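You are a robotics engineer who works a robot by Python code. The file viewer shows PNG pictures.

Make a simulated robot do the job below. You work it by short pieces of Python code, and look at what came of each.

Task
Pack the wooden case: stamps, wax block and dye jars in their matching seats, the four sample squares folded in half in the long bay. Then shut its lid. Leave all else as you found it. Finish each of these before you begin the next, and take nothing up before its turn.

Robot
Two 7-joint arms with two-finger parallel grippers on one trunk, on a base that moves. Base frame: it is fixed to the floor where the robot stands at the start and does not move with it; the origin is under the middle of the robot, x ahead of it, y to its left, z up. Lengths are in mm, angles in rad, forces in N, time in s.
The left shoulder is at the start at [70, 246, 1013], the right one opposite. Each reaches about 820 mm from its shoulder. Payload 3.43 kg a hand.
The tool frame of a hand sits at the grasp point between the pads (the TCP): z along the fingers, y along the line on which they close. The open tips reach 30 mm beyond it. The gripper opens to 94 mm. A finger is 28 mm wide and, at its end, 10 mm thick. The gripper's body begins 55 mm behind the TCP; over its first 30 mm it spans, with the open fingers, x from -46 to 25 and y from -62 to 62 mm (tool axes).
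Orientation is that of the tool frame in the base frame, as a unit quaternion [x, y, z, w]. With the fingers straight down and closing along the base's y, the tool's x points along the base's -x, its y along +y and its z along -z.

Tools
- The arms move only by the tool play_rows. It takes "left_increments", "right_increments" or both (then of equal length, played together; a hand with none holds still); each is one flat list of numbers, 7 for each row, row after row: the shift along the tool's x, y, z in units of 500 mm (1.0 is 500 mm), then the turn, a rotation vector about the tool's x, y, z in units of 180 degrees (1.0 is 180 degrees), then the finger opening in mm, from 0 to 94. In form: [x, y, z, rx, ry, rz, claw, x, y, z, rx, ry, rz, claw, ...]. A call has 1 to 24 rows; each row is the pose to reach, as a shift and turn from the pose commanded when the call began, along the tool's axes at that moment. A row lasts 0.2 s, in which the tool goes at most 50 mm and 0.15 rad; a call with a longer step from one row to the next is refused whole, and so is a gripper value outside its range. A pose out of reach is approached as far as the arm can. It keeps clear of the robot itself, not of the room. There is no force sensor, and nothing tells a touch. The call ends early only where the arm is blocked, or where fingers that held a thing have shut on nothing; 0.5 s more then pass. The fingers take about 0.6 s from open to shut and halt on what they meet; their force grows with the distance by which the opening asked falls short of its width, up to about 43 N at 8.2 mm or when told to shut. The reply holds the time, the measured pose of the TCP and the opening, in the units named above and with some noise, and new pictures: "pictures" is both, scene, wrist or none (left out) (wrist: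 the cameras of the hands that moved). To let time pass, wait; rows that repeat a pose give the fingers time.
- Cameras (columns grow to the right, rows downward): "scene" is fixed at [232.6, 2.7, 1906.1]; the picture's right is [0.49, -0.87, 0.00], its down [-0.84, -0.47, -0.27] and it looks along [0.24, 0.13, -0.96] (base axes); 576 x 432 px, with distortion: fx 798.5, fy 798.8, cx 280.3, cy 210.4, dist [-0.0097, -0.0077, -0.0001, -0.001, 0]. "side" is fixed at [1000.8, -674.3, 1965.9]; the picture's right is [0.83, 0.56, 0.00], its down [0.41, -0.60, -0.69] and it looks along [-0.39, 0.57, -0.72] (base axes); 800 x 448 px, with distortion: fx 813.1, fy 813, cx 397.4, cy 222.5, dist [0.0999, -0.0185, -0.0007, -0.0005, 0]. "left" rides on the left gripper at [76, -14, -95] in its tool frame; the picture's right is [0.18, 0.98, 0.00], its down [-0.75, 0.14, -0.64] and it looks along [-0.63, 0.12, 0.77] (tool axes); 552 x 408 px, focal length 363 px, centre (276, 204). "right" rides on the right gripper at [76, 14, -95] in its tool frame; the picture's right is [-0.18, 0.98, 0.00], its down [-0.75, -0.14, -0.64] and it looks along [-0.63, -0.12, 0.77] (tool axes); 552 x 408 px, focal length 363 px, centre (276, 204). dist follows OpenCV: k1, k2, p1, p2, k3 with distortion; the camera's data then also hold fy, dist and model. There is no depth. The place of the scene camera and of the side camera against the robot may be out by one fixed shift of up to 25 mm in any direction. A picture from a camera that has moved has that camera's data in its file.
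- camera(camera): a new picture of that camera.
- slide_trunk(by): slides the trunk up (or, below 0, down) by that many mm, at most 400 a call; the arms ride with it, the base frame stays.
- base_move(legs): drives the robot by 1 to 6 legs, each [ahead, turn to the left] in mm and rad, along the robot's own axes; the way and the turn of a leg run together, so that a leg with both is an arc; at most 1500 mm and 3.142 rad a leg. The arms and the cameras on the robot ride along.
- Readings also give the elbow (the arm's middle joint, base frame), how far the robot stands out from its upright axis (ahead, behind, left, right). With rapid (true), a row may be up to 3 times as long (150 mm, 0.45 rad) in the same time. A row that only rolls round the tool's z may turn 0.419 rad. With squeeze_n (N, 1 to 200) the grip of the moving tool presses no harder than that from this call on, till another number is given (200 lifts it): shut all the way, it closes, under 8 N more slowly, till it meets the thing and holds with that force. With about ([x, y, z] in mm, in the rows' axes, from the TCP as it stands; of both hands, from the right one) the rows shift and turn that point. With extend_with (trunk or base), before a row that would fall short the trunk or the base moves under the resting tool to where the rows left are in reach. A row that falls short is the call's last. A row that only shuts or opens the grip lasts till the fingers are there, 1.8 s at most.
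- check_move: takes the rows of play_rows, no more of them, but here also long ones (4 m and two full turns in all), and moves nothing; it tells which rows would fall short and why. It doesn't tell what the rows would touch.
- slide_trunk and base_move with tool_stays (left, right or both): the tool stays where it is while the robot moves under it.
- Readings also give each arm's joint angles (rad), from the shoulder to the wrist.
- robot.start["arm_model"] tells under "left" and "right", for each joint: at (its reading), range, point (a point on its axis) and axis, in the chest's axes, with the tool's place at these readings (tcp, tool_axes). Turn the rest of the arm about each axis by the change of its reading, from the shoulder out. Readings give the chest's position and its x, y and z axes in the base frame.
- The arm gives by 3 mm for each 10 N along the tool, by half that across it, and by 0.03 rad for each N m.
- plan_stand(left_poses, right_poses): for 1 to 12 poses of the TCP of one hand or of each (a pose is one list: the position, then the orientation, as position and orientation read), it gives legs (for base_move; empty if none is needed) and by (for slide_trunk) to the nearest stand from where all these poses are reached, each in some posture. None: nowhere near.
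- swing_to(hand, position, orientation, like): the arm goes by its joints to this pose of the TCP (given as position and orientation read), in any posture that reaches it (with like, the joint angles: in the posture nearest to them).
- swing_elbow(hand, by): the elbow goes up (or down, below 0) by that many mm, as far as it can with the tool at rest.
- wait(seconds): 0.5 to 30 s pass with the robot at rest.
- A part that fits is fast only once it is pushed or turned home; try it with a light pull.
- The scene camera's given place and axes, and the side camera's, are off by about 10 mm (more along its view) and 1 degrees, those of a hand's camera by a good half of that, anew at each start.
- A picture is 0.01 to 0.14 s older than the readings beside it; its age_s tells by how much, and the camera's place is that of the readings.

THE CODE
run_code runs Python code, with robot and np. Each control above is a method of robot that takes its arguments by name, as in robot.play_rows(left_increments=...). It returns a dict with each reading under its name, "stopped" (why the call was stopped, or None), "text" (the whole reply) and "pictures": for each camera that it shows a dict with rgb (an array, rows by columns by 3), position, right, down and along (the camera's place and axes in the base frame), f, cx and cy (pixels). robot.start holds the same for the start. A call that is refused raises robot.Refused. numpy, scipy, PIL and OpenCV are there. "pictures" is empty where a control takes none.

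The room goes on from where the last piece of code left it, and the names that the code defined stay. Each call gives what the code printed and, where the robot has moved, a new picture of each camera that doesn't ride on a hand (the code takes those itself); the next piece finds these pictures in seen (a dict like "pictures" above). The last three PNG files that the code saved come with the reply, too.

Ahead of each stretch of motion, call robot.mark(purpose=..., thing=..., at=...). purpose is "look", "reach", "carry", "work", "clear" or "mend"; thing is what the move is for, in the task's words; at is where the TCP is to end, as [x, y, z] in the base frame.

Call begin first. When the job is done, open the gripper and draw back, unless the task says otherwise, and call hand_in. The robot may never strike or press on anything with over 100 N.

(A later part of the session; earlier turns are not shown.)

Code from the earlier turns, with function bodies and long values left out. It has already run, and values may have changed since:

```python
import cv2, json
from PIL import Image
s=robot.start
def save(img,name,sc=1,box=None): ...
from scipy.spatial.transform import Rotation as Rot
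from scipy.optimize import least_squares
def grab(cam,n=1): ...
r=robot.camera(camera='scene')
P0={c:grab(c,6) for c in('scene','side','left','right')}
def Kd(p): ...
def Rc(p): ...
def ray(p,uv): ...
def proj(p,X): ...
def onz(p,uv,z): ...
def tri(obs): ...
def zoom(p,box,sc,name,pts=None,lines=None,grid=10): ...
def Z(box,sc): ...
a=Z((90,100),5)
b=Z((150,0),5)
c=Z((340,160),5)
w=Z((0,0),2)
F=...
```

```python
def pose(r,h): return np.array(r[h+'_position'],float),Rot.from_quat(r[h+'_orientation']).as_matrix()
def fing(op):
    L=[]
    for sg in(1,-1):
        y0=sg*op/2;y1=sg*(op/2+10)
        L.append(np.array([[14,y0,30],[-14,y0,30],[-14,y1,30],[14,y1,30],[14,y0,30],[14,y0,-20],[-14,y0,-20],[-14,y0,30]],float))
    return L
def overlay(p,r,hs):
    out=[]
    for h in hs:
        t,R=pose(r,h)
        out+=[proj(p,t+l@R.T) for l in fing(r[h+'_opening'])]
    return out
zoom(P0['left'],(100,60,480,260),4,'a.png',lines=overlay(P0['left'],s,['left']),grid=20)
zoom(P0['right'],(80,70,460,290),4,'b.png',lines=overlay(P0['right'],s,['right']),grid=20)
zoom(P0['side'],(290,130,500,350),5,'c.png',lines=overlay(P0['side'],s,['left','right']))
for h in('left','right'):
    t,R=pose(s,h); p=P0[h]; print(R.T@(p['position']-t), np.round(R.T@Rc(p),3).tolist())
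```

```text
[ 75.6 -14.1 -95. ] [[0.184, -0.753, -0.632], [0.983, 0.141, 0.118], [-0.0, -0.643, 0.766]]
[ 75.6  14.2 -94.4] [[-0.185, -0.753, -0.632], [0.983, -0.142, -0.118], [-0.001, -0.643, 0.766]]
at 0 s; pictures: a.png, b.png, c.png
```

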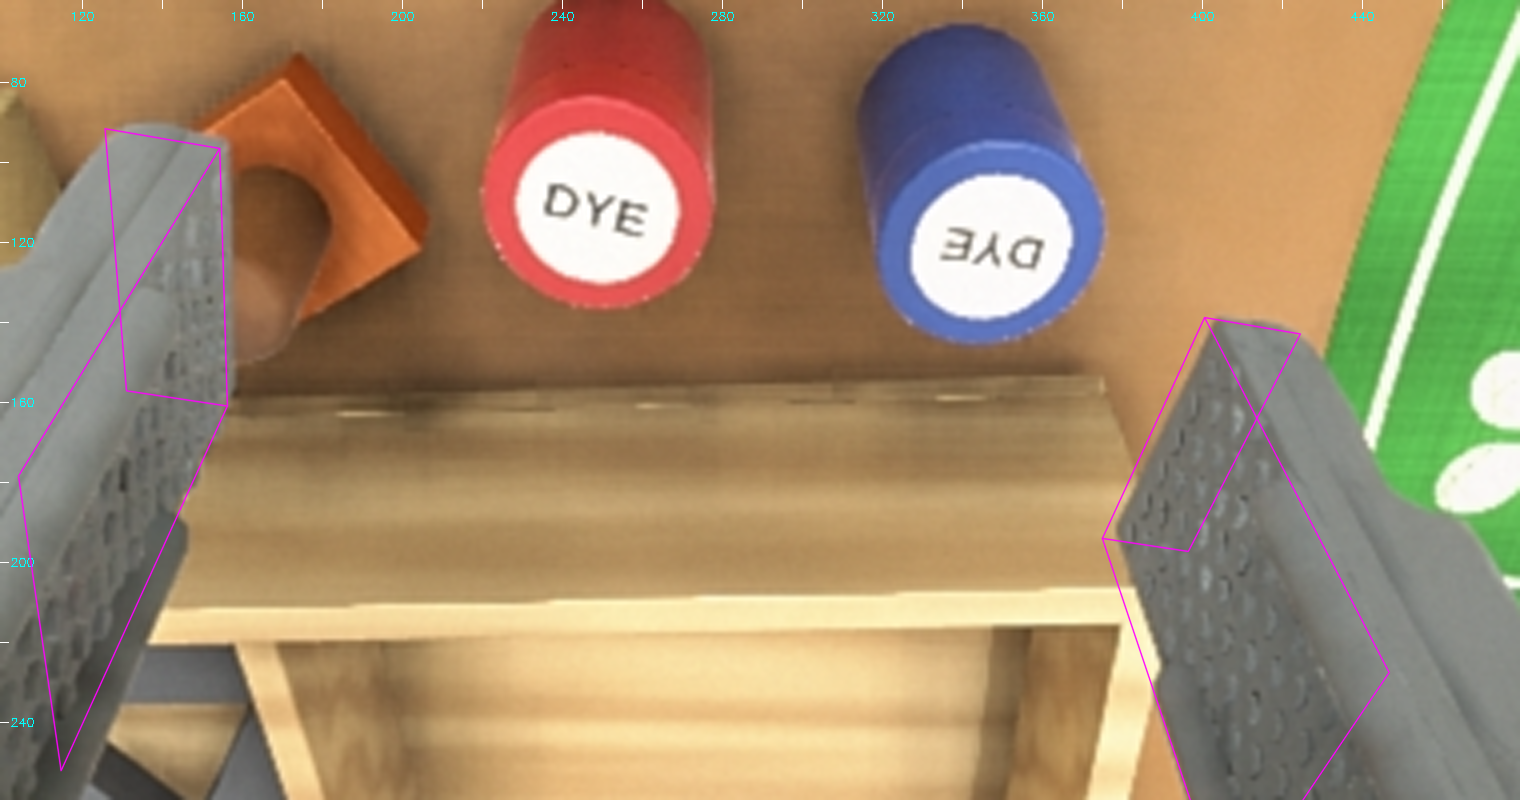

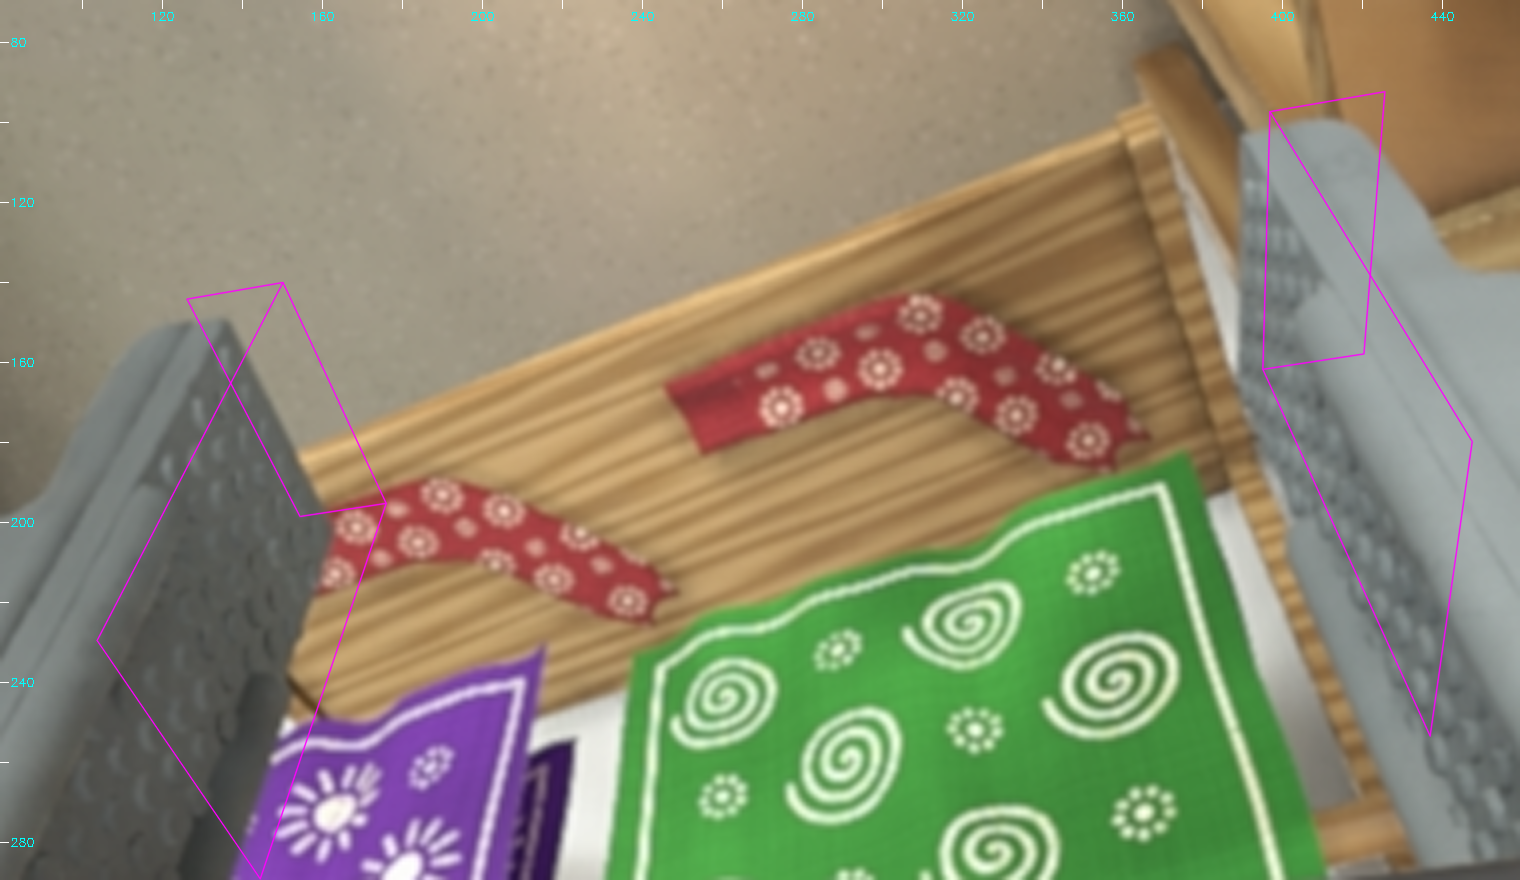

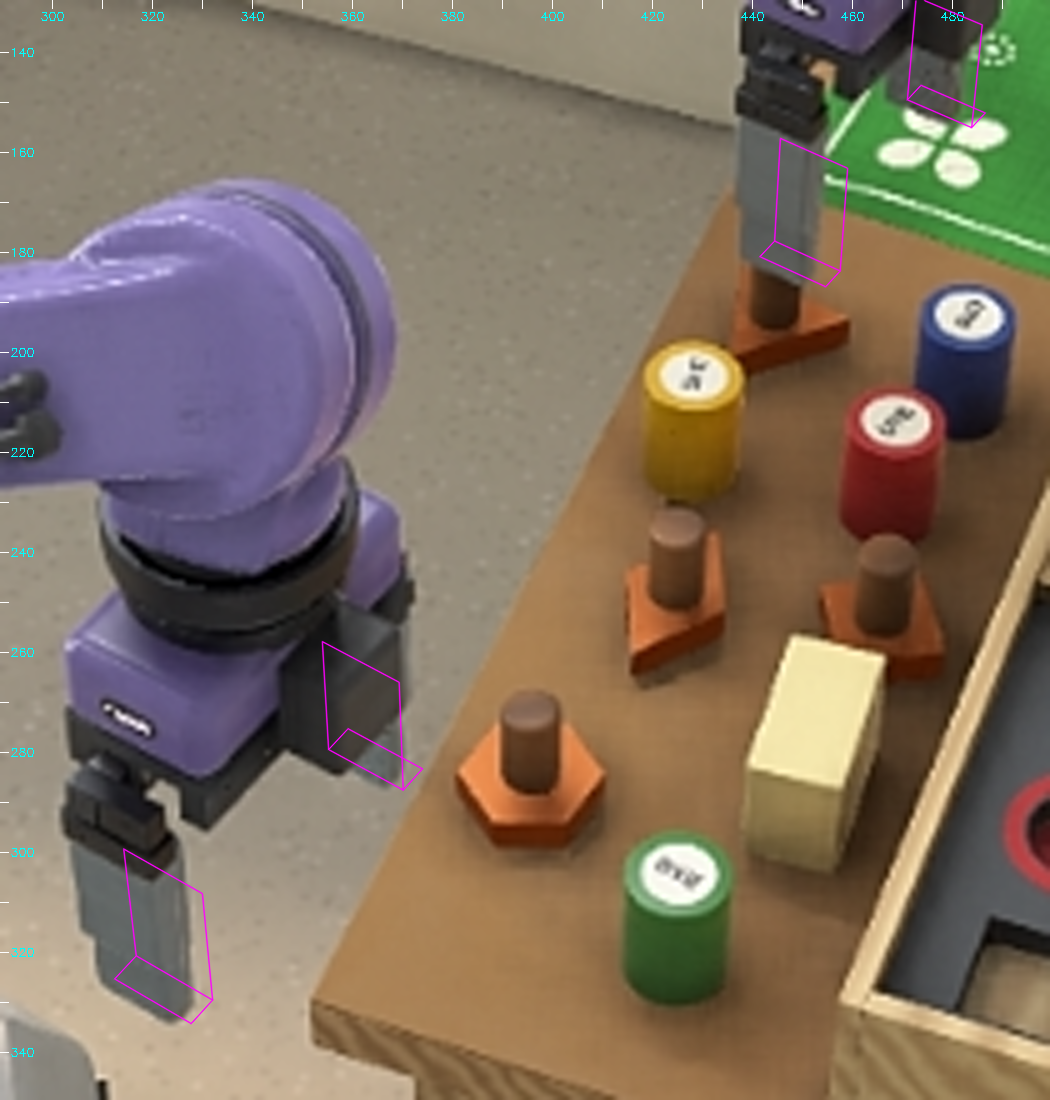

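```python
def grab(cam,n=3):
    acc=[];ps=[]
    for i in range(n):
        p=robot.camera(camera=cam)['pictures'][cam]; acc.append(p['rgb'].astype(float)); ps.append(p)
    p=dict(p); p['rgb']=np.clip(np.mean(acc,0)+.5,0,255).astype(np.uint8); p['name']=cam
    for k in('position','right','down','along'): p[k]=np.mean([q[k] for q in ps],0)
    p['sd']=np.std([q['position'] for q in ps],0); p['stand']=STAND
    return p
STAND=0
for cn in('left','right'):
    P0[cn]=grab(cn,6); print(P0[cn]['position'],P0[cn]['sd'])
for cn in P0: P0[cn]['stand']=0
MNT={}
for h,sg in(('left',1),('right',-1)):
    Rm=np.array([[sg*.1845,-.753,-.632],[.983,sg*.1413,sg*.118],[0,-.643,.766]]);u,_,vt=np.linalg.svd(Rm)
    MNT[h]=(np.array([75.6,-sg*14.2,-94.7]),u@vt)
def toolof(p):
    tm,Rm=MNT[p['name']]; R=Rc(p)@Rm.T; return p['position']-R@tm,R
OBS=[]   # (pic,name,uv,sigma)
TOBS=[]  # (pic, toolpic, xyz in tool, uv, sigma)
for k,o in F.items():
    for cn,uv in o.items(): OBS.append((P0[cn],k,np.array(uv),.5 if cn in('scene','side') else .7))
l3=Z((0,0),3); sb=Z((440,20),4.5)
def add(p,k,uv,sg=.6): OBS.append((p,k,np.array(uv,float),sg))
add(P0['left'],'rhok',l3(287,62),1.5)
add(P0['left'],'waxFLb',l3(312,247));add(P0['scene'],'waxFLb',a(875,417))
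add(P0['left'],'waxFRb',l3(74,271))
add(P0['left'],'sqFL',l3(615,367),1);add(P0['scene'],'sqFL',a(654,245),.7);
add(P0['left'],'sqFF',l3(513,237),1);add(P0['scene'],'sqFF',a(683,372),.7);add(P0['side'],'sqFF',c(570,437),.7)
add(P0['left'],'gdotR',l3(1560,300));add(P0['side'],'gdotR',sb(303,664))
add(P0['left'],'gflBR',l3(1466,506));add(P0['side'],'gflBR',sb(442,703))
add(P0['scene'],'gdotR',(103/2.5-.3,145/2.5-.3),.8)
add(P0['scene'],'gflFR',(113/2.5-.3,377/2.5-.3),.8);add(P0['side'],'gflFR',sb(172,625),.8)
add(P0['right'],'ssBL',w(1072,322),1.5) if False else None
zl=Z((100,60),4);zr=Z((80,70),4);zs=Z((290,130),5)
for xyz,uv in(((13.3,-47,30),zl(229,142)),((-13.3,-47,30),zl(233,392)),((13.3,47,30),zl(1215,318)),((-13.3,47,30),zl(1116,528))): TOBS.append((P0['left'],P0['left'],np.array(xyz),np.array(uv),1.5))
for xyz,uv in(((13.3,-47,30),zr(226,319)),((-13.3,-47,30),zr(331,532)),((13.3,47,30),zr(1241,133)),((-13.3,47,30),zr(1240,385))): TOBS.append((P0['right'],P0['right'],np.array(xyz),np.array(uv),1.5))
TOBS.append((P0['side'],P0['left'],np.array((-13.3,47,30)),np.array(zs(958,124)),1.))
TOBS.append((P0['side'],P0['left'],np.array((13.3,47,30)),np.array(zs(888,98)),1.))
TOBS.append((P0['side'],P0['right'],np.array((-13.3,47,30)),np.array(zs(388,787)),1.))
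TOBS.append((P0['side'],P0['right'],np.array((-13.3,-47,30)),np.array(zs(192,1003)),1.))
ZG={'table':['tabcorner','waxFRb','waxFLb','caseFRb'],'knob':['hexk','rhok','sqk'],'jar':['yel','grn','red','blu'],'wax':['waxBL','waxBR','waxFR','waxFL'],
'rim':['caseFR','caseFL'],'foam':['ryel','rred','rblu','swBL','swBR','swFR','swFL','stA','stR','stL','ssBL','ssFL','srF'],'sbase':['sqFL','sqFF']}
CAMS=['scene','side','left','right']; CC={cn:np.zeros(6) for cn in CAMS}; PT={}; SC={0:np.zeros(3)}
def cor(p,cc=None,sc=None):
    cc=CC[p['name']] if cc is None else cc
    R=Rc(p); pos=p['position']+R@cc[:3]; R=R@Rot.from_rotvec(cc[3:]).as_matrix()
    if p['name'] in('left','right'):
        d=(SC if sc is None else sc).get(p['stand'],np.zeros(3)); Rz=Rot.from_rotvec([0,0,d[2]]).as_matrix(); c0=np.array([600,200,0])
        pos=Rz@(pos-c0)+c0+[d[0],d[1],0]; R=Rz@R
    q=dict(p); q['position']=pos; q['right'],q['down'],q['along']=R.T; return q
def fproj(q,X):
    x=(X-q['position']); x=np.array([x@q['right'],x@q['down'],x@q['along']]); xn=x[:2]/x[2]
    if 'dist' in q:
        k1,k2,p1,p2,_=q['dist']; r2=xn@xn; g=1+k1*r2+k2*r2*r2
        xn=np.array([xn[0]*g+2*p1*xn[0]*xn[1]+p2*(r2+2*xn[0]**2),xn[1]*g+p1*(r2+2*xn[1]**2)+2*p2*xn[0]*xn[1]])
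    return np.array([q['f']*xn[0]+q['cx'],q.get('fy',q['f'])*xn[1]+q['cy']])
def BA(verbose=True,ssig=(.3,.3,.0005)):
    global ZV
    names=sorted({o[1] for o in OBS}); gz={n:g for g,l in ZG.items() for n in l}
    names=[n for n in names if sum(o[1]==n for o in OBS)>=2 or n in gz]
    obs=[o for o in OBS if o[1] in names]
    for n in names:
        if n not in PT:
            oo=[(cor(o[0]),o[2]) for o in obs if o[1]==n]
            PT[n]=tri(oo)[0] if len(oo)>1 else onz(oo[0][0],oo[0][1],ZV[gz[n]])[0]
    G=list(ZG); stands=sorted({o[0]['stand'] for o in obs if o[0]['name'] in('left','right')})
    x0=np.r_[np.concatenate([CC[k] for k in CAMS]),np.concatenate([PT[n] for n in names]),[np.mean([PT[n][2] for n in ZG[g] if n in PT]) for g in G],np.concatenate([SC.get(k,np.zeros(3)) for k in stands])]
    ix={n:24+3*i for i,n in enumerate(names)}; g0=24+3*len(names); s0=g0+len(G)
    pics={id(o[0]):o[0] for o in obs+TOBS}
    tl=[toolof(o[1]) for o in TOBS]
    def res(x):
        sc={k:x[s0+3*i:s0+3*i+3] for i,k in enumerate(stands)}
        Q={i:cor(p,x[6*CAMS.index(p['name']):][:6],sc) for i,p in pics.items()}
        r=[(fproj(Q[id(p)],x[ix[n]:ix[n]+3])-uv)/sg for p,n,uv,sg in obs]
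        for (p,tp,xyz,uv,sg),(t,R) in zip(TOBS,tl):
            q=Q[id(p)] if p['name'] in('scene','side') else cor(p,x[6*CAMS.index(p['name']):][:6],{})
            r.append((fproj(q,t+R@xyz)-uv)/sg)
        for i,k in enumerate(CAMS):
            r.append(x[6*i:6*i+6]/(np.array([14,14,18,.012,.012,.012]) if i<2 else np.array([4,4,5,.007,.007,.007])))
        r.append(np.array([(x[ix[n]+2]-x[g0+G.index(g)])/.2 for n,g in gz.items() if n in ix]))
        for k in stands: r.append(sc[k]/(np.array(ssig) if k!=REF else np.array([.01,.01,1e-5])))
        return np.concatenate(r)
    sol=least_squares(res,x0,loss='soft_l1',f_scale=2,x_scale='jac'); x=sol.x
    for i,k in enumerate(CAMS): CC[k]=x[6*i:6*i+6]
    for n in names: PT[n]=x[ix[n]:ix[n]+3]
    for i,k in enumerate(stands): SC[k]=x[s0+3*i:s0+3*i+3]
    ZV={g:x[g0+i] for i,g in enumerate(G)}
    cov=np.linalg.pinv(sol.jac.T@sol.jac); sd=np.sqrt(np.diag(cov))
    r=res(x)
    print('rms',np.sqrt(np.mean(r**2)))
    for i,o in enumerate(obs+TOBS):
        if np.abs(r[2*i:2*i+2]).max()>2.5: print(' out',o[0]['name'],o[1] if i<len(obs) else o[2],r[2*i:2*i+2])
    for i,k in enumerate(CAMS): print(k,CC[k][:3],np.degrees(CC[k][3:]).round(2).tolist(),sd[6*i:6*i+3])
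    print({g:(round(v,1),round(sd[g0+i],1)) for i,(g,v) in enumerate(ZV.items())}, {k:v.round(4).tolist() for k,v in SC.items()})
    if verbose:
        for n in names: print(n,PT[n],sd[ix[n]:ix[n]+3])
REF=0
BA()
```

```text
[ 400.2  300.9 1072. ] [0. 0. 0.]
[ 439.9  -89.1 1132.3] [0. 0. 0.]
rms 4.371490405028277
 out scene caseFR [0.3 2.9]
 out side caseFR [ 5.2 -0.4]
 out side gdotR [ 3.6 -0.2]
 out scene gdotR [21.2 62.9]
scene [-6.5 11.4  2.1] [0.58, 0.65, 0.1] [8.1 7.2 5.2]
side [-4.8  4.9 10. ] [0.14, 0.51, 0.54] [6.3 5.1 7.4]
left [-1.2  1.4 -0.5] [0.16, 0.16, -0.24] [0.9 0.9 0.9]
right [ 2.5 -1.7  4.9] [0.67, 0.56, 0.31] [0.9 1.  0.8]
{'table': (np.float64(798.1), np.float64(1.4)), 'knob': (np.float64(848.3), np.float64(1.3)), 'jar': (np.float64(848.8), np.float64(1.3)), 'wax': (np.float64(845.9), np.float64(1.2)), 'rim': (np.float64(872.5), np.float64(1.5)), 'foam': (np.float64(854.4), np.float64(1.4)), 'sbase': (np.float64(810.7), np.float64(1.8))} {0: [-0.0002, 0.0, 0.0]}
blu [505.3 368.  848.8] [1.  0.9 1.3]
caseFL [555.  409.8 872.5] [1.4 1.3 1.5]
caseFR [642.9  43.2 872.5] [1.8 1.4 1.5]
caseFRb [638.2  41.9 798.1] [1.4 1.4 1.4]
gdotR [487.1 518.6 791.5] [1.6 4.  4.2]
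gflBR [550.9 526.7 795.8] [1.6 2.7 2.8]
gflFR [420.6 495.8 798.4] [1.9 3.1 4.2]
grn [557.7  72.  848.8] [1.  1.1 1.3]
hexk [474.4 105.9 848.3] [1.1 1.1 1.3]
rblu [772.6 115.6 854.4] [1.7 1.5 1.4]
red [510.5 301.8 848.9] [0.9 0.7 1.3]
rhok [471.  209.2 848.4] [0.9 0.9 1.3]
rred [667.5 159.3 854.4] [1.3 1.2 1.4]
ryel [743.7 243.3 854.4] [1.6 1.5 1.4]
sqFF [514.4 242.5 810.7] [1.1 0.9 1.7]
sqFL [544.4 269.2 810.7] [1.3 1.  1.8]
sqk [542.1 240.6 848.3] [1.  1.1 1.3]
srF [826.8 127.2 854.4] [2.  1.7 1.4]
ssBL [697.4 120.1 854.4] [1.4 1.3 1.4]
ssFL [657.3 110.8 854.4] [1.3 1.2 1.4]
stA [684.1 230.2 854.4] [1.4 1.3 1.4]
stL [631.1 246.8 854.4] [1.2 1.2 1.4]
stR [643.4 193.  854.4] [1.2 1.1 1.4]
swBL [786.6 205.2 854.4] [1.8 1.6 1.4]
swBR [794.9 168.3 854.4] [1.8 1.6 1.4]
swFL [721.2 189.9 854.4] [1.5 1.3 1.4]
swFR [729.6 153.4 854.4] [1.5 1.4 1.4]
tabcorner [458.9 -10.6 798. ] [1.3 1.5 1.4]
waxBL [565.6 199.2 845.9] [1.  1.  1.2]
waxBR [584.1 137.1 845.9] [1.  1.  1.2]
waxFL [532.7 190.  845.8] [0.9 0.8 1.2]
waxFLb [532.3 189.1 798.1] [1.  0.9 1.4]
waxFR [551.6 127.3 845.9] [1.1 1.1 1.2]
waxFRb [550.9 127.3 798.1] [1.1 1.1 1.4]
yel [434.  278.8 848.9] [1.1 1.1 1.3]
at 0 s; pictures: none, as the robot has not moved
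```

```python
OBS=[o for o in OBS if not((o[1]=='gdotR' and o[0]['name']=='scene') or o[1] in('caseFR','caseFRb'))]
ZG['rim']=['caseFL']; ZG['table']=['tabcorner','waxFRb','waxFLb']
BA(False)
d=PT['rblu']-PT['ryel']; print(np.degrees(np.arctan2(d[1],d[0]))+90)
for A,B in(('swFL','swBL'),('swFR','swBR'),('ssFL','ssBL'),('ssFL','srF')):
    d=PT[B]-PT[A]; print(np.degrees(np.arctan2(d[1],d[0])),np.linalg.norm(d))
d=PT['stL']-PT['stR']; print(np.degrees(np.arctan2(d[1],d[0]))-90,np.linalg.norm(d))
TH=np.radians(13.0)
def W(u,v,z): return np.array([u*np.cos(TH)-v*np.sin(TH),u*np.sin(TH)+v*np.cos(TH),z])
def U(X): X=np.array(X,float); return np.stack([X[...,0]*np.cos(TH)+X[...,1]*np.sin(TH),-X[...,0]*np.sin(TH)+X[...,1]*np.cos(TH),X[...,2]],-1)
for n in PT: print(n,U(PT[n]))
def ortho(p,z,ur,vr,sc,name=None,grid=20,lines=None,raw=False):
    # picture: u up, v to the left
    q=cor(p); us=ur[1]-np.arange(int((ur[1]-ur[0])*sc))/sc; vs=vr[1]-np.arange(int((vr[1]-vr[0])*sc))/sc
    vv,uu=np.meshgrid(vs,us); X=W(uu.ravel(),vv.ravel(),np.full(uu.size,z)).T
    x=(X-q['position'])@Rc(q); xn=x[:,:2]/np.maximum(x[:,2:],1e-3)
    if 'dist' in q:
        k1,k2,p1,p2,_=q['dist']; r2=(xn**2).sum(1); g=1+k1*r2+k2*r2*r2
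        xn=np.c_[xn[:,0]*g+2*p1*xn[:,0]*xn[:,1]+p2*(r2+2*xn[:,0]**2),xn[:,1]*g+p1*(r2+2*xn[:,1]**2)+2*p2*xn[:,0]*xn[:,1]]
    mx=(q['f']*xn[:,0]+q['cx']).reshape(uu.shape).astype(np.float32); my=(q.get('fy',q['f'])*xn[:,1]+q['cy']).reshape(uu.shape).astype(np.float32)
    im=cv2.remap(p['rgb'],mx,my,cv2.INTER_CUBIC)
    if raw: return im
    if grid:
        for u in range(int(np.ceil(ur[0]/grid))*grid,int(ur[1]),grid):
            Y=int((ur[1]-u)*sc); cv2.line(im,(0,Y),(8,Y),(255,255,255),1); cv2.putText(im,str(u),(10,Y+4),0,.4,(0,255,255),1)
        for v in range(int(np.ceil(vr[0]/grid))*grid,int(vr[1]),grid):
            Xp=int((vr[1]-v)*sc); cv2.line(im,(Xp,0),(Xp,8),(255,255,255),1); cv2.putText(im,str(v),(Xp-12,20),0,.4,(0,255,255),1)
    for l in lines or []:
        l=np.array(l); cv2.polylines(im,[np.c_[(vr[1]-l[:,1])*sc*16,(ur[1]-l[:,0])*sc*16].round().astype(np.int32)],False,(255,0,255),1,cv2.LINE_AA,4)
    if name: Image.fromarray(im).save(name)
    return im
ortho(P0['side'],798,(400,1080),(-200,900),1.4,'a.png',50);
ortho(P0['side'],854.4,(600,960),(-140,320),3,'b.png');
ortho(P0['side'],873,(600,960),(-140,320),3,'c.png');
```

```text
rms 0.5168605671027043
 out side caseFL [-2.1  3.1]
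scene [ 5.   8.1 -8.8] [0.4, 0.09, 0.1] [7.9 7.2 5.2]
side [-2.   2.6  4.4] [0.08, 0.37, 0.46] [6.2 5.2 7.3]
left [-0.2  1.  -0. ] [0.0, -0.21, -0.38] [0.8 0.9 0.8]
right [ 2.8 -2.3  5. ] [0.46, 0.46, 0.37] [0.9 1.  0.8]
{'table': (np.float64(799.1), np.float64(1.4)), 'knob': (np.float64(849.6), np.float64(1.2)), 'jar': (np.float64(850.4), np.float64(1.2)), 'wax': (np.float64(847.2), np.float64(1.1)), 'rim': (np.float64(872.5), np.float64(2.3)), 'foam': (np.float64(856.6), np.float64(1.4)), 'sbase': (np.float64(812.7), np.float64(1.7))} {0: [-0.0002, -0.0, 0.0]}
12.78083550395047
13.375107930579132 67.36579189986713
13.022940680347448 67.1438821650369
13.13638299676636 41.21864244798336
5.638825999589012 170.71367308036946
12.88366280272929 55.56634367459866
blu [574.6 243.8 850.4]
caseFL [632.9 273.6 872.5]
caseFR [ 636.1 -102.6  872.5]
caseFRb [ 631.3 -102.7  798.1]
gdotR [587.7 387.7 799.4]
gflBR [654.4 386.2 797.4]
gflFR [520.8 392.7 796.9]
grn [559.7 -56.6 850.4]
hexk [485.8  -4.7 849.6]
rblu [779.5 -62.2 856.6]
red [564.9 178.7 850.4]
rhok [505.8  97.6 849.6]
rred [686.7   4.1 856.6]
ryel [780.   69.4 856.6]
sqFF [555.4 120.4 812.7]
sqFL [590.6 139.6 812.7]
sqk [582.5 112.4 849.6]
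srF [835.2 -62.9 856.6]
ssBL [707.1 -41.  856.6]
ssFL [665.8 -41.1 856.6]
stA [718.8  69.9 856.6]
stL [670.8  98.2 856.6]
stR [670.7  42.6 856.6]
swBL [813.4  22.5 856.6]
swBR [813.2 -15.5 856.6]
swFL [746.1  22.1 856.6]
swFR [746.1 -15.6 856.6]
tabcorner [ 444.2 -115.2  799. ]
waxBL [596.1  66.4 847.2]
waxBR [600.1   1.5 847.2]
waxFL [561.7  64.9 847.1]
waxFLb [561.3  63.9 799.1]
waxFR [566.2  -1.  847.2]
waxFRb [565.4  -0.7 799.1]
yel [485.  174.3 850.4]
at 0 s; pictures: a.png, b.png, c.png
```

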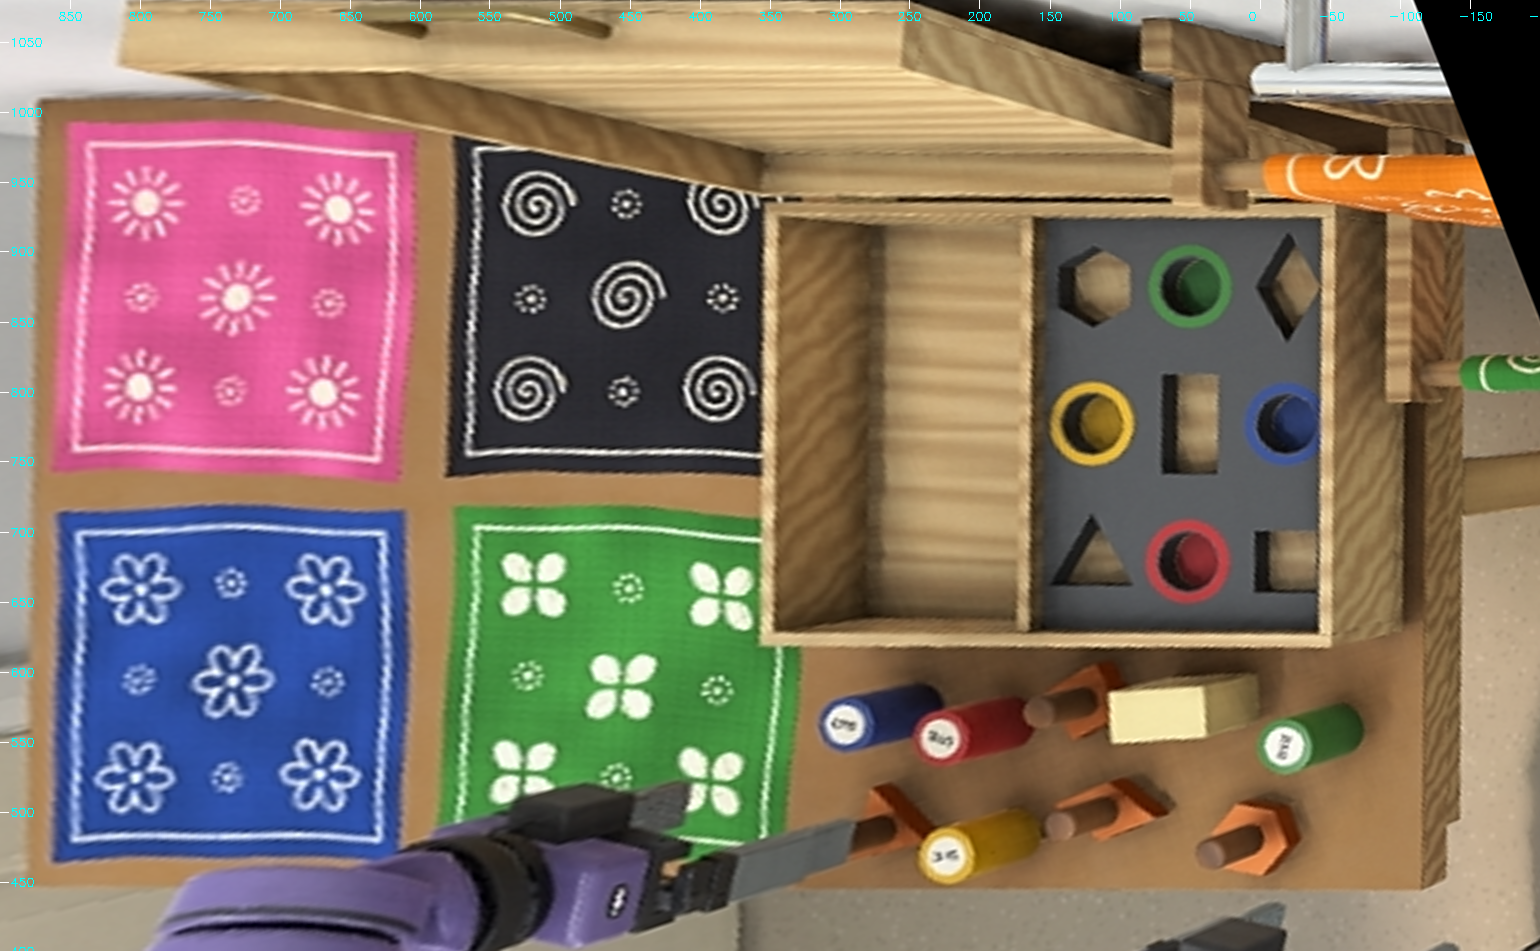

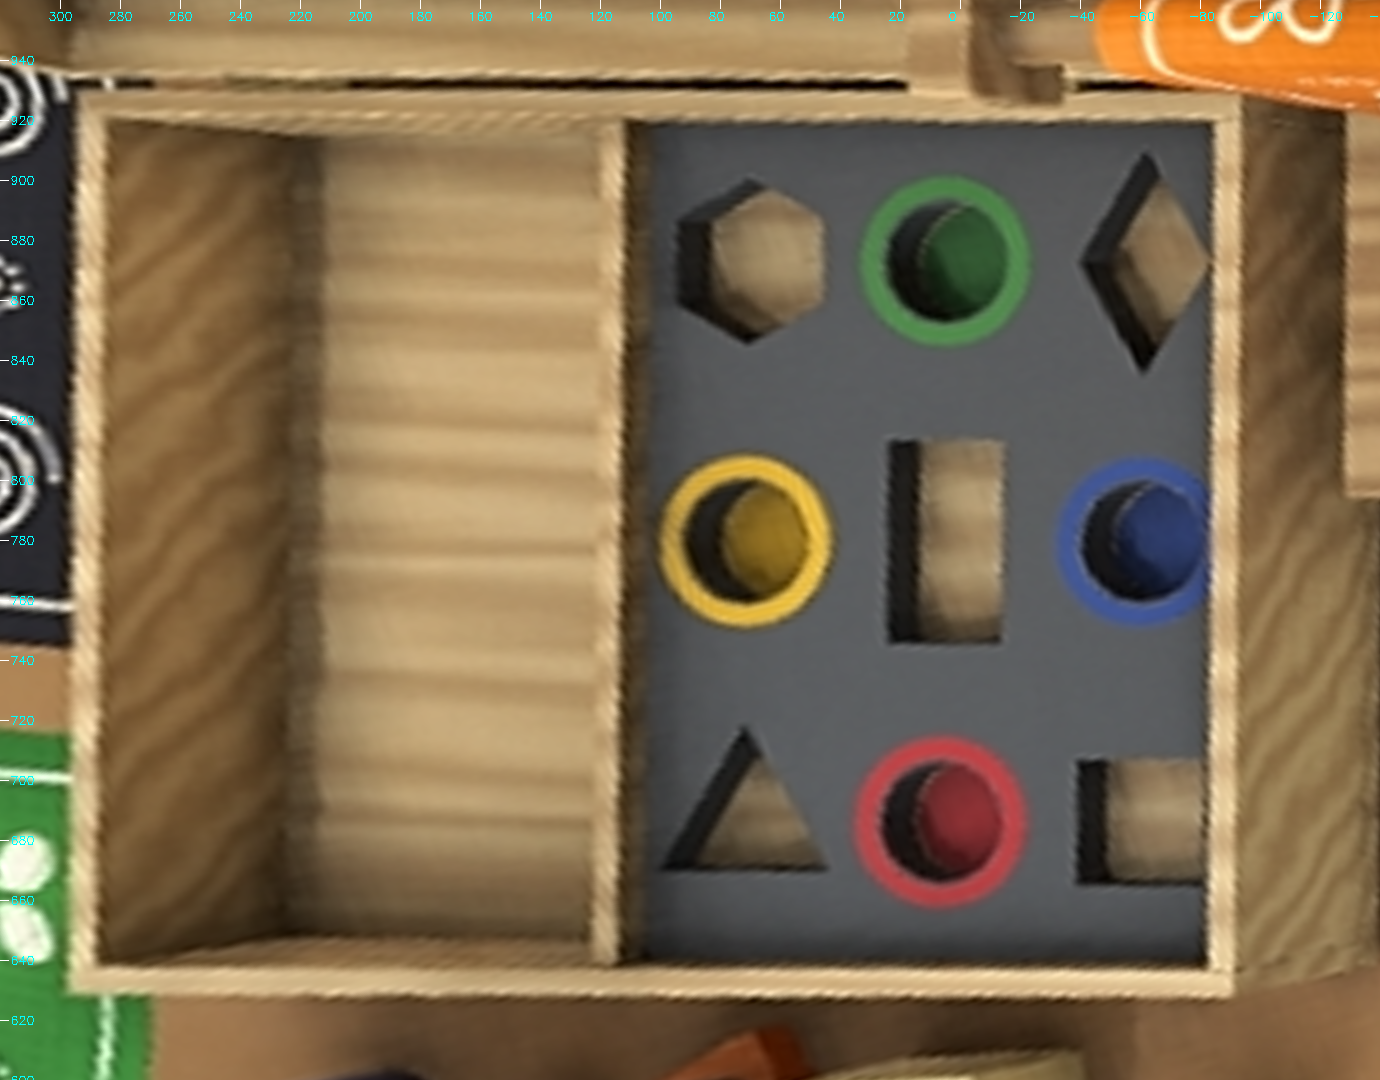

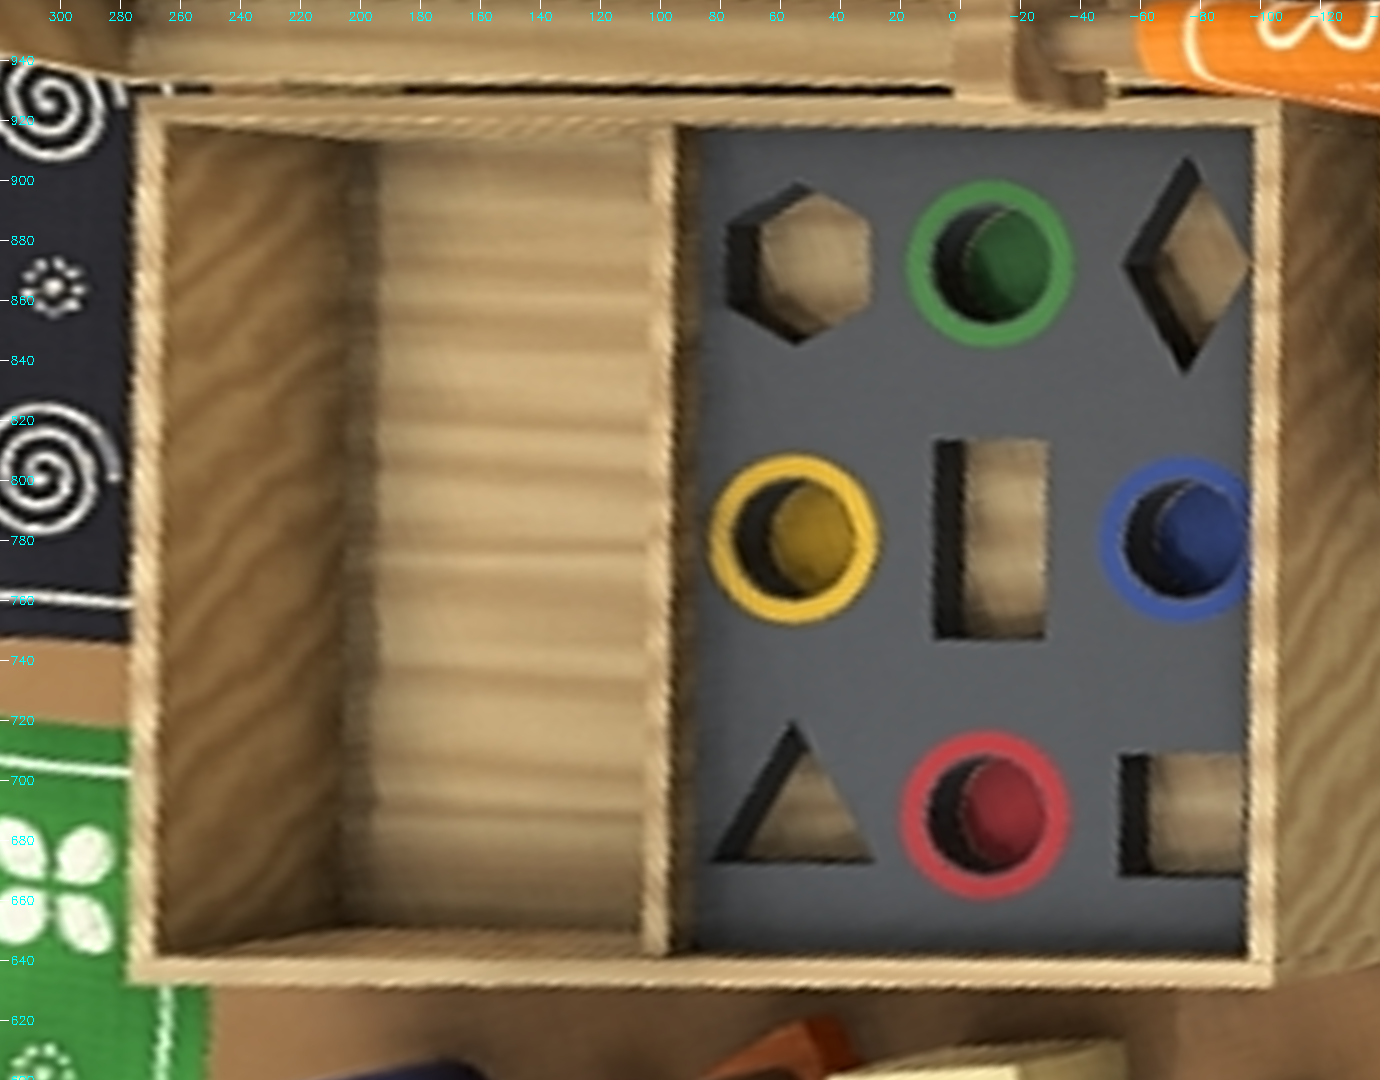

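```python
zoom(P0['side'],(0,0,400,448),3,'a.png',grid=20)
print('leg feet',U(onz(cor(P0['right']),[w(700,20),w(740,170)],0)))
for z in(0,60,100): print('tray',z,U(onz(cor(P0['right']),[w(735,195),w(320,365)],z)),U(onz(cor(P0['scene']),[(397,176),(490,192)],z)))
print(tri([(cor(P0['right']),w(735,195)),(cor(P0['scene']),(397,176))]))
print('cab',U(onz(cor(P0['right']),[w(150,375)],0)))
for z in(200,300,400): print('base',z,onz(cor(P0['scene']),[(239,407),(151,431),(283,431)],z).tolist())
ortho(P0['side'],0,(-600,900),(-300,1700),.7,'b.png',100);
```

```text
leg feet [[708.2 -74.9   0. ]
 [941.3 -77.7   0. ]]
tray 0 [[ 978.7  -95.5    0. ]
 [ 987.1 -907.8    0. ]] [[ 918.  -164.6    0. ]
 [ 941.8 -399.6    0. ]]
tray 60 [[ 948.4 -100.2   60. ]
 [ 956.4 -869.3   60. ]] [[ 896.1 -161.3   60. ]
 [ 919.1 -388.8   60. ]]
tray 100 [[ 928.3 -103.4  100. ]
 [ 936.  -843.6  100. ]] [[ 881.4 -159.   100. ]
 [ 904.  -381.7  100. ]]
(array([751.7,  34.7, 478.9]), [3.4, 3.4])
cab [[  873.3 -1218.5     0. ]]
base 200 [[244.11293310744372, 99.73750300821325, 200.0], [113.77120198161522, 234.66874835416596, 200.0], [246.456763036851, -3.9082996758929798, 200.0]]
base 300 [[243.0644021671417, 93.52589409321091, 300.0], [120.33448376325721, 220.57730417043786, 300.0], [245.27135502486493, -4.067108519632187, 300.0]]
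base 400 [[242.0158712268397, 87.31428517820855, 400.0], [126.89776554489919, 206.48585998670978, 400.0], [244.08594701287885, -4.225917363371394, 400.0]]
at 0 s; pictures: a.png, b.png
```

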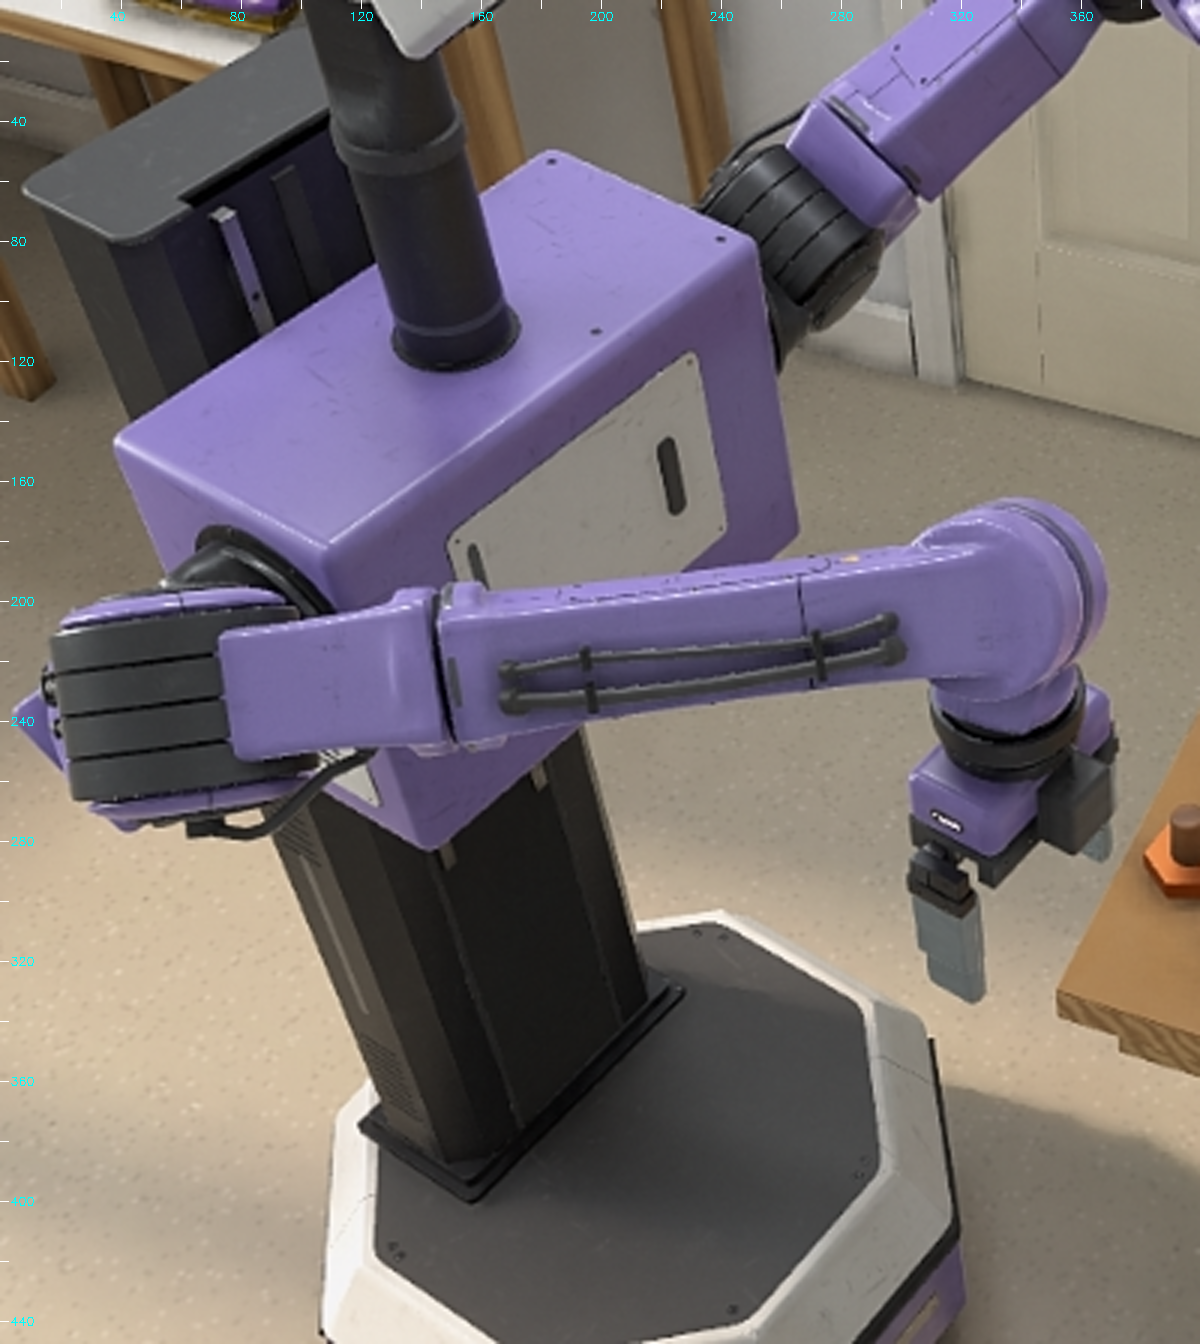

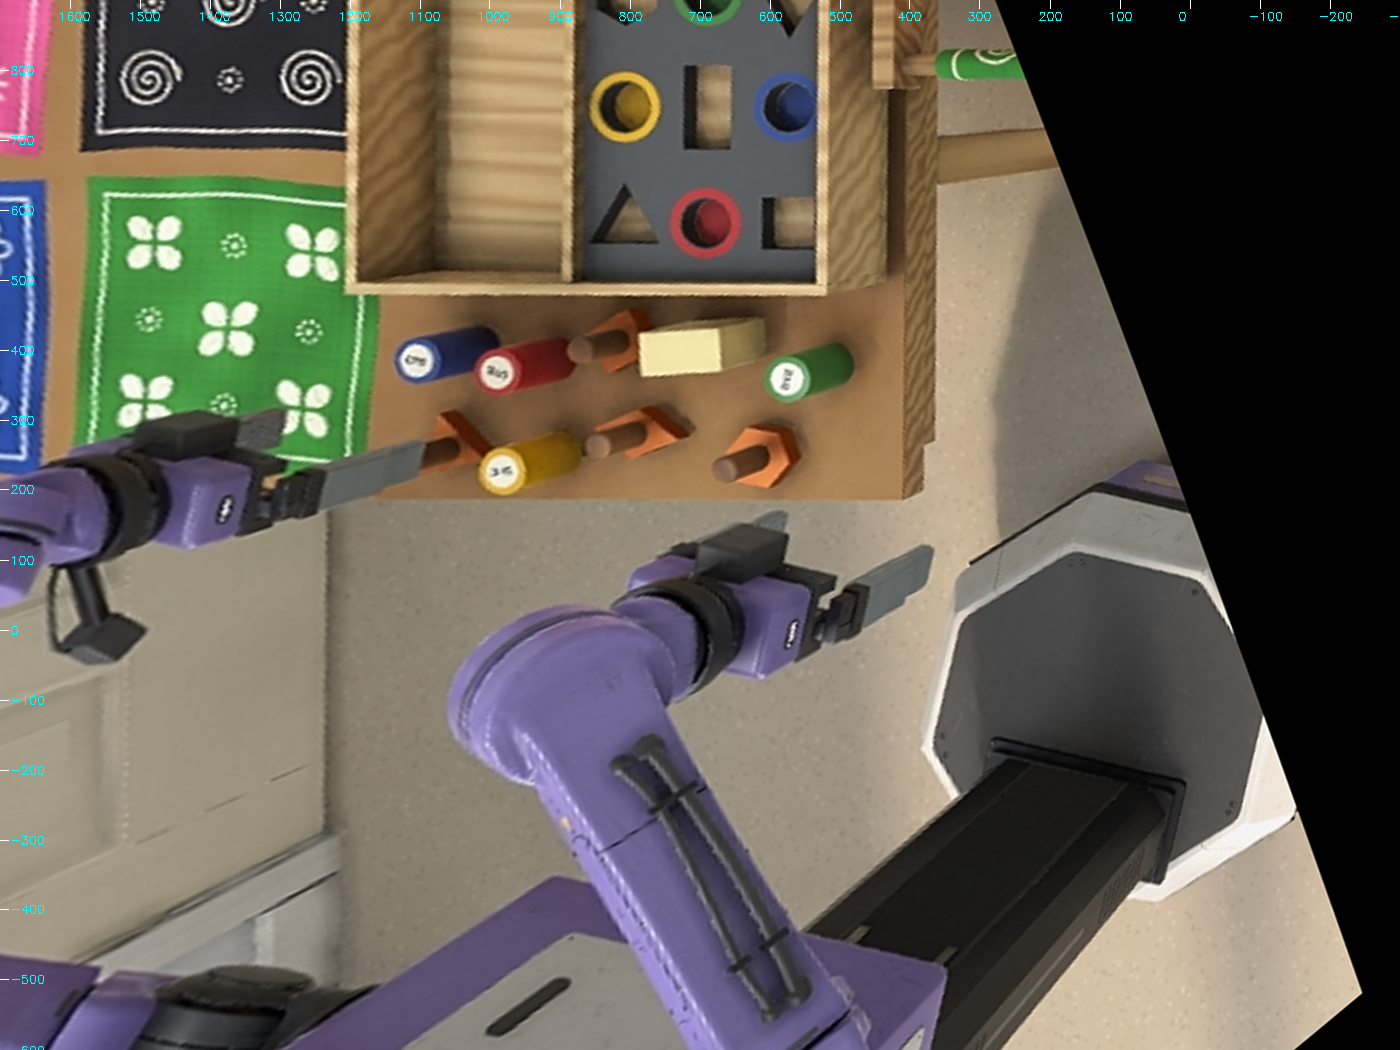

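```python
q=cor(P0['side'])
def ony(q,uv,y):
    v=ray(q,uv); t=(y-q['position'][1])/v[:,1]; return q['position']+v*t[:,None]
print(ony(q,[l3(327,543),l3(432,850),l3(115,440)],-170)); print(ony(q,[l3(757,240),l3(800,535),l3(550,150)],170))
print(onz(q,[l3(685,990),l3(477,1200),l3(360,1125)],280))
AM=s['arm_model']
def rod(ax,a):
    K=np.array([[0,-ax[2],ax[1]],[ax[2],0,-ax[0]],[-ax[1],ax[0],0]]); return np.eye(3)+np.sin(a)*K+(1-np.cos(a))*K@K
ARM={}
for h in AM:
    m=AM[h]; ax=np.array(m['axis']); ax/=np.linalg.norm(ax,axis=1)[:,None]
    u_,_,vt=np.linalg.svd(np.array(m['tool_axes']).T)
    ARM[h]=dict(q0=np.array(m['at']),ax=ax,pt=np.array(m['point']),tcp=np.array(m['tcp']),R=u_@vt,rng=np.array(m['range']))
def FK(h,qq):
    m=ARM[h];R=np.eye(3);t=np.zeros(3);P=[];A=[]
    for i in range(7):
        P.append(R@m['pt'][i]+t);A.append(R@m['ax'][i])
        Ri=rod(m['ax'][i],qq[i]-m['q0'][i]); t=t+R@(m['pt'][i]-Ri@m['pt'][i]); R=R@Ri
    return R@m['tcp']+t,R@m['R'],np.array(P),np.array(A)
def IK(h,p,R,q0,it=60,center=.0):
    m=ARM[h];qq=np.array(q0,float);lo,hi=m['rng'].T
    for k in range(it):
        t,Rt,P,A=FK(h,qq); e=np.r_[(p-t)/300,Rot.from_matrix(R@Rt.T).as_rotvec()]
        J=np.r_[np.cross(A,t-P).T/300,A.T]
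        Jp=J.T@np.linalg.inv(J@J.T+1e-3*np.eye(6)); dq=Jp@e
        g=np.where(qq>hi-.35,hi-.35-qq,0)+np.where(qq<lo+.35,lo+.35-qq,0)
        if k<it-8: dq+=(np.eye(7)-Jp@J)@g*.5
        n=np.abs(dq).max()
        if n>.25:dq*=.25/n
        qq=np.clip(qq+dq,lo+.02,hi-.02)
        if n<1e-4:break
    t,Rt,P,A=FK(h,qq)
    return qq,np.linalg.norm(p-t)+300*np.linalg.norm(Rot.from_matrix(R@Rt.T).as_rotvec()),P
R0=np.diag([-1.,1,-1])
def RT(yaw=0,pitch=0,roll=0):
    # yaw (deg) about z against the case's axes; pitch>0: fingertips lean away from the camera side
    return Rot.from_euler('z',TH+np.radians(yaw)).as_matrix()@R0@Rot.from_euler('y',-pitch,degrees=True).as_matrix()@Rot.from_euler('x',roll,degrees=True).as_matrix()
print(RT(0,20)[:,2])
def chestT(x,y,hd,z): return np.array([x,y,z]),Rot.from_euler('z',hd).as_matrix()
def sim(h,stand,poses,q0=None,show=True):
    c,Rk=stand; qq=ARM[h]['q0'] if q0 is None else q0; out=[]
    for nm,p,R in poses:
        t,Rt,_,_=FK(h,qq); pc=Rk.T@(p-c); Rc_=Rk.T@R; rv=Rot.from_matrix(Rc_@Rt.T).as_rotvec()
        n=max(2,int(np.linalg.norm(pc-t)/60),int(np.linalg.norm(rv)/.25))
        for k in range(1,n+1): qq,e,P=IK(h,t+(pc-t)*k/n,Rot.from_rotvec(rv*k/n).as_matrix()@Rt,qq,it=60 if k==n else 12)
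        lo,hi=ARM[h]['rng'].T; mg=np.minimum(qq-lo,hi-qq)
        out.append((e,mg.min(),qq))
        if show: print(f'{nm:8s} err {e:5.1f} margin {mg.min():.2f}(j{mg.argmin()+1})',np.round(qq,2).tolist(),'elbow',U(c+Rk@P[3]),'reach',round(np.linalg.norm(P[5]-P[1])))
    return out
ortho(P0['scene'],812.7,(450,630),(-90,290),4,'a.png');
```

```text
[[ 142.4 -170.  1113.8]
 [ 137.8 -170.   870.2]
 [ -15.3 -170.  1104.3]]
[[ 123.6  170.  1083.7]
 [ 118.9  170.   842. ]
 [ -41.7  170.  1082.2]]
[[ -40.9  110.5  280. ]
 [ -39.3 -128.1  280. ]
 [-166.4 -129.3  280. ]]
[ 0.3  0.1 -0.9]
at 0 s; pictures: a.png
```

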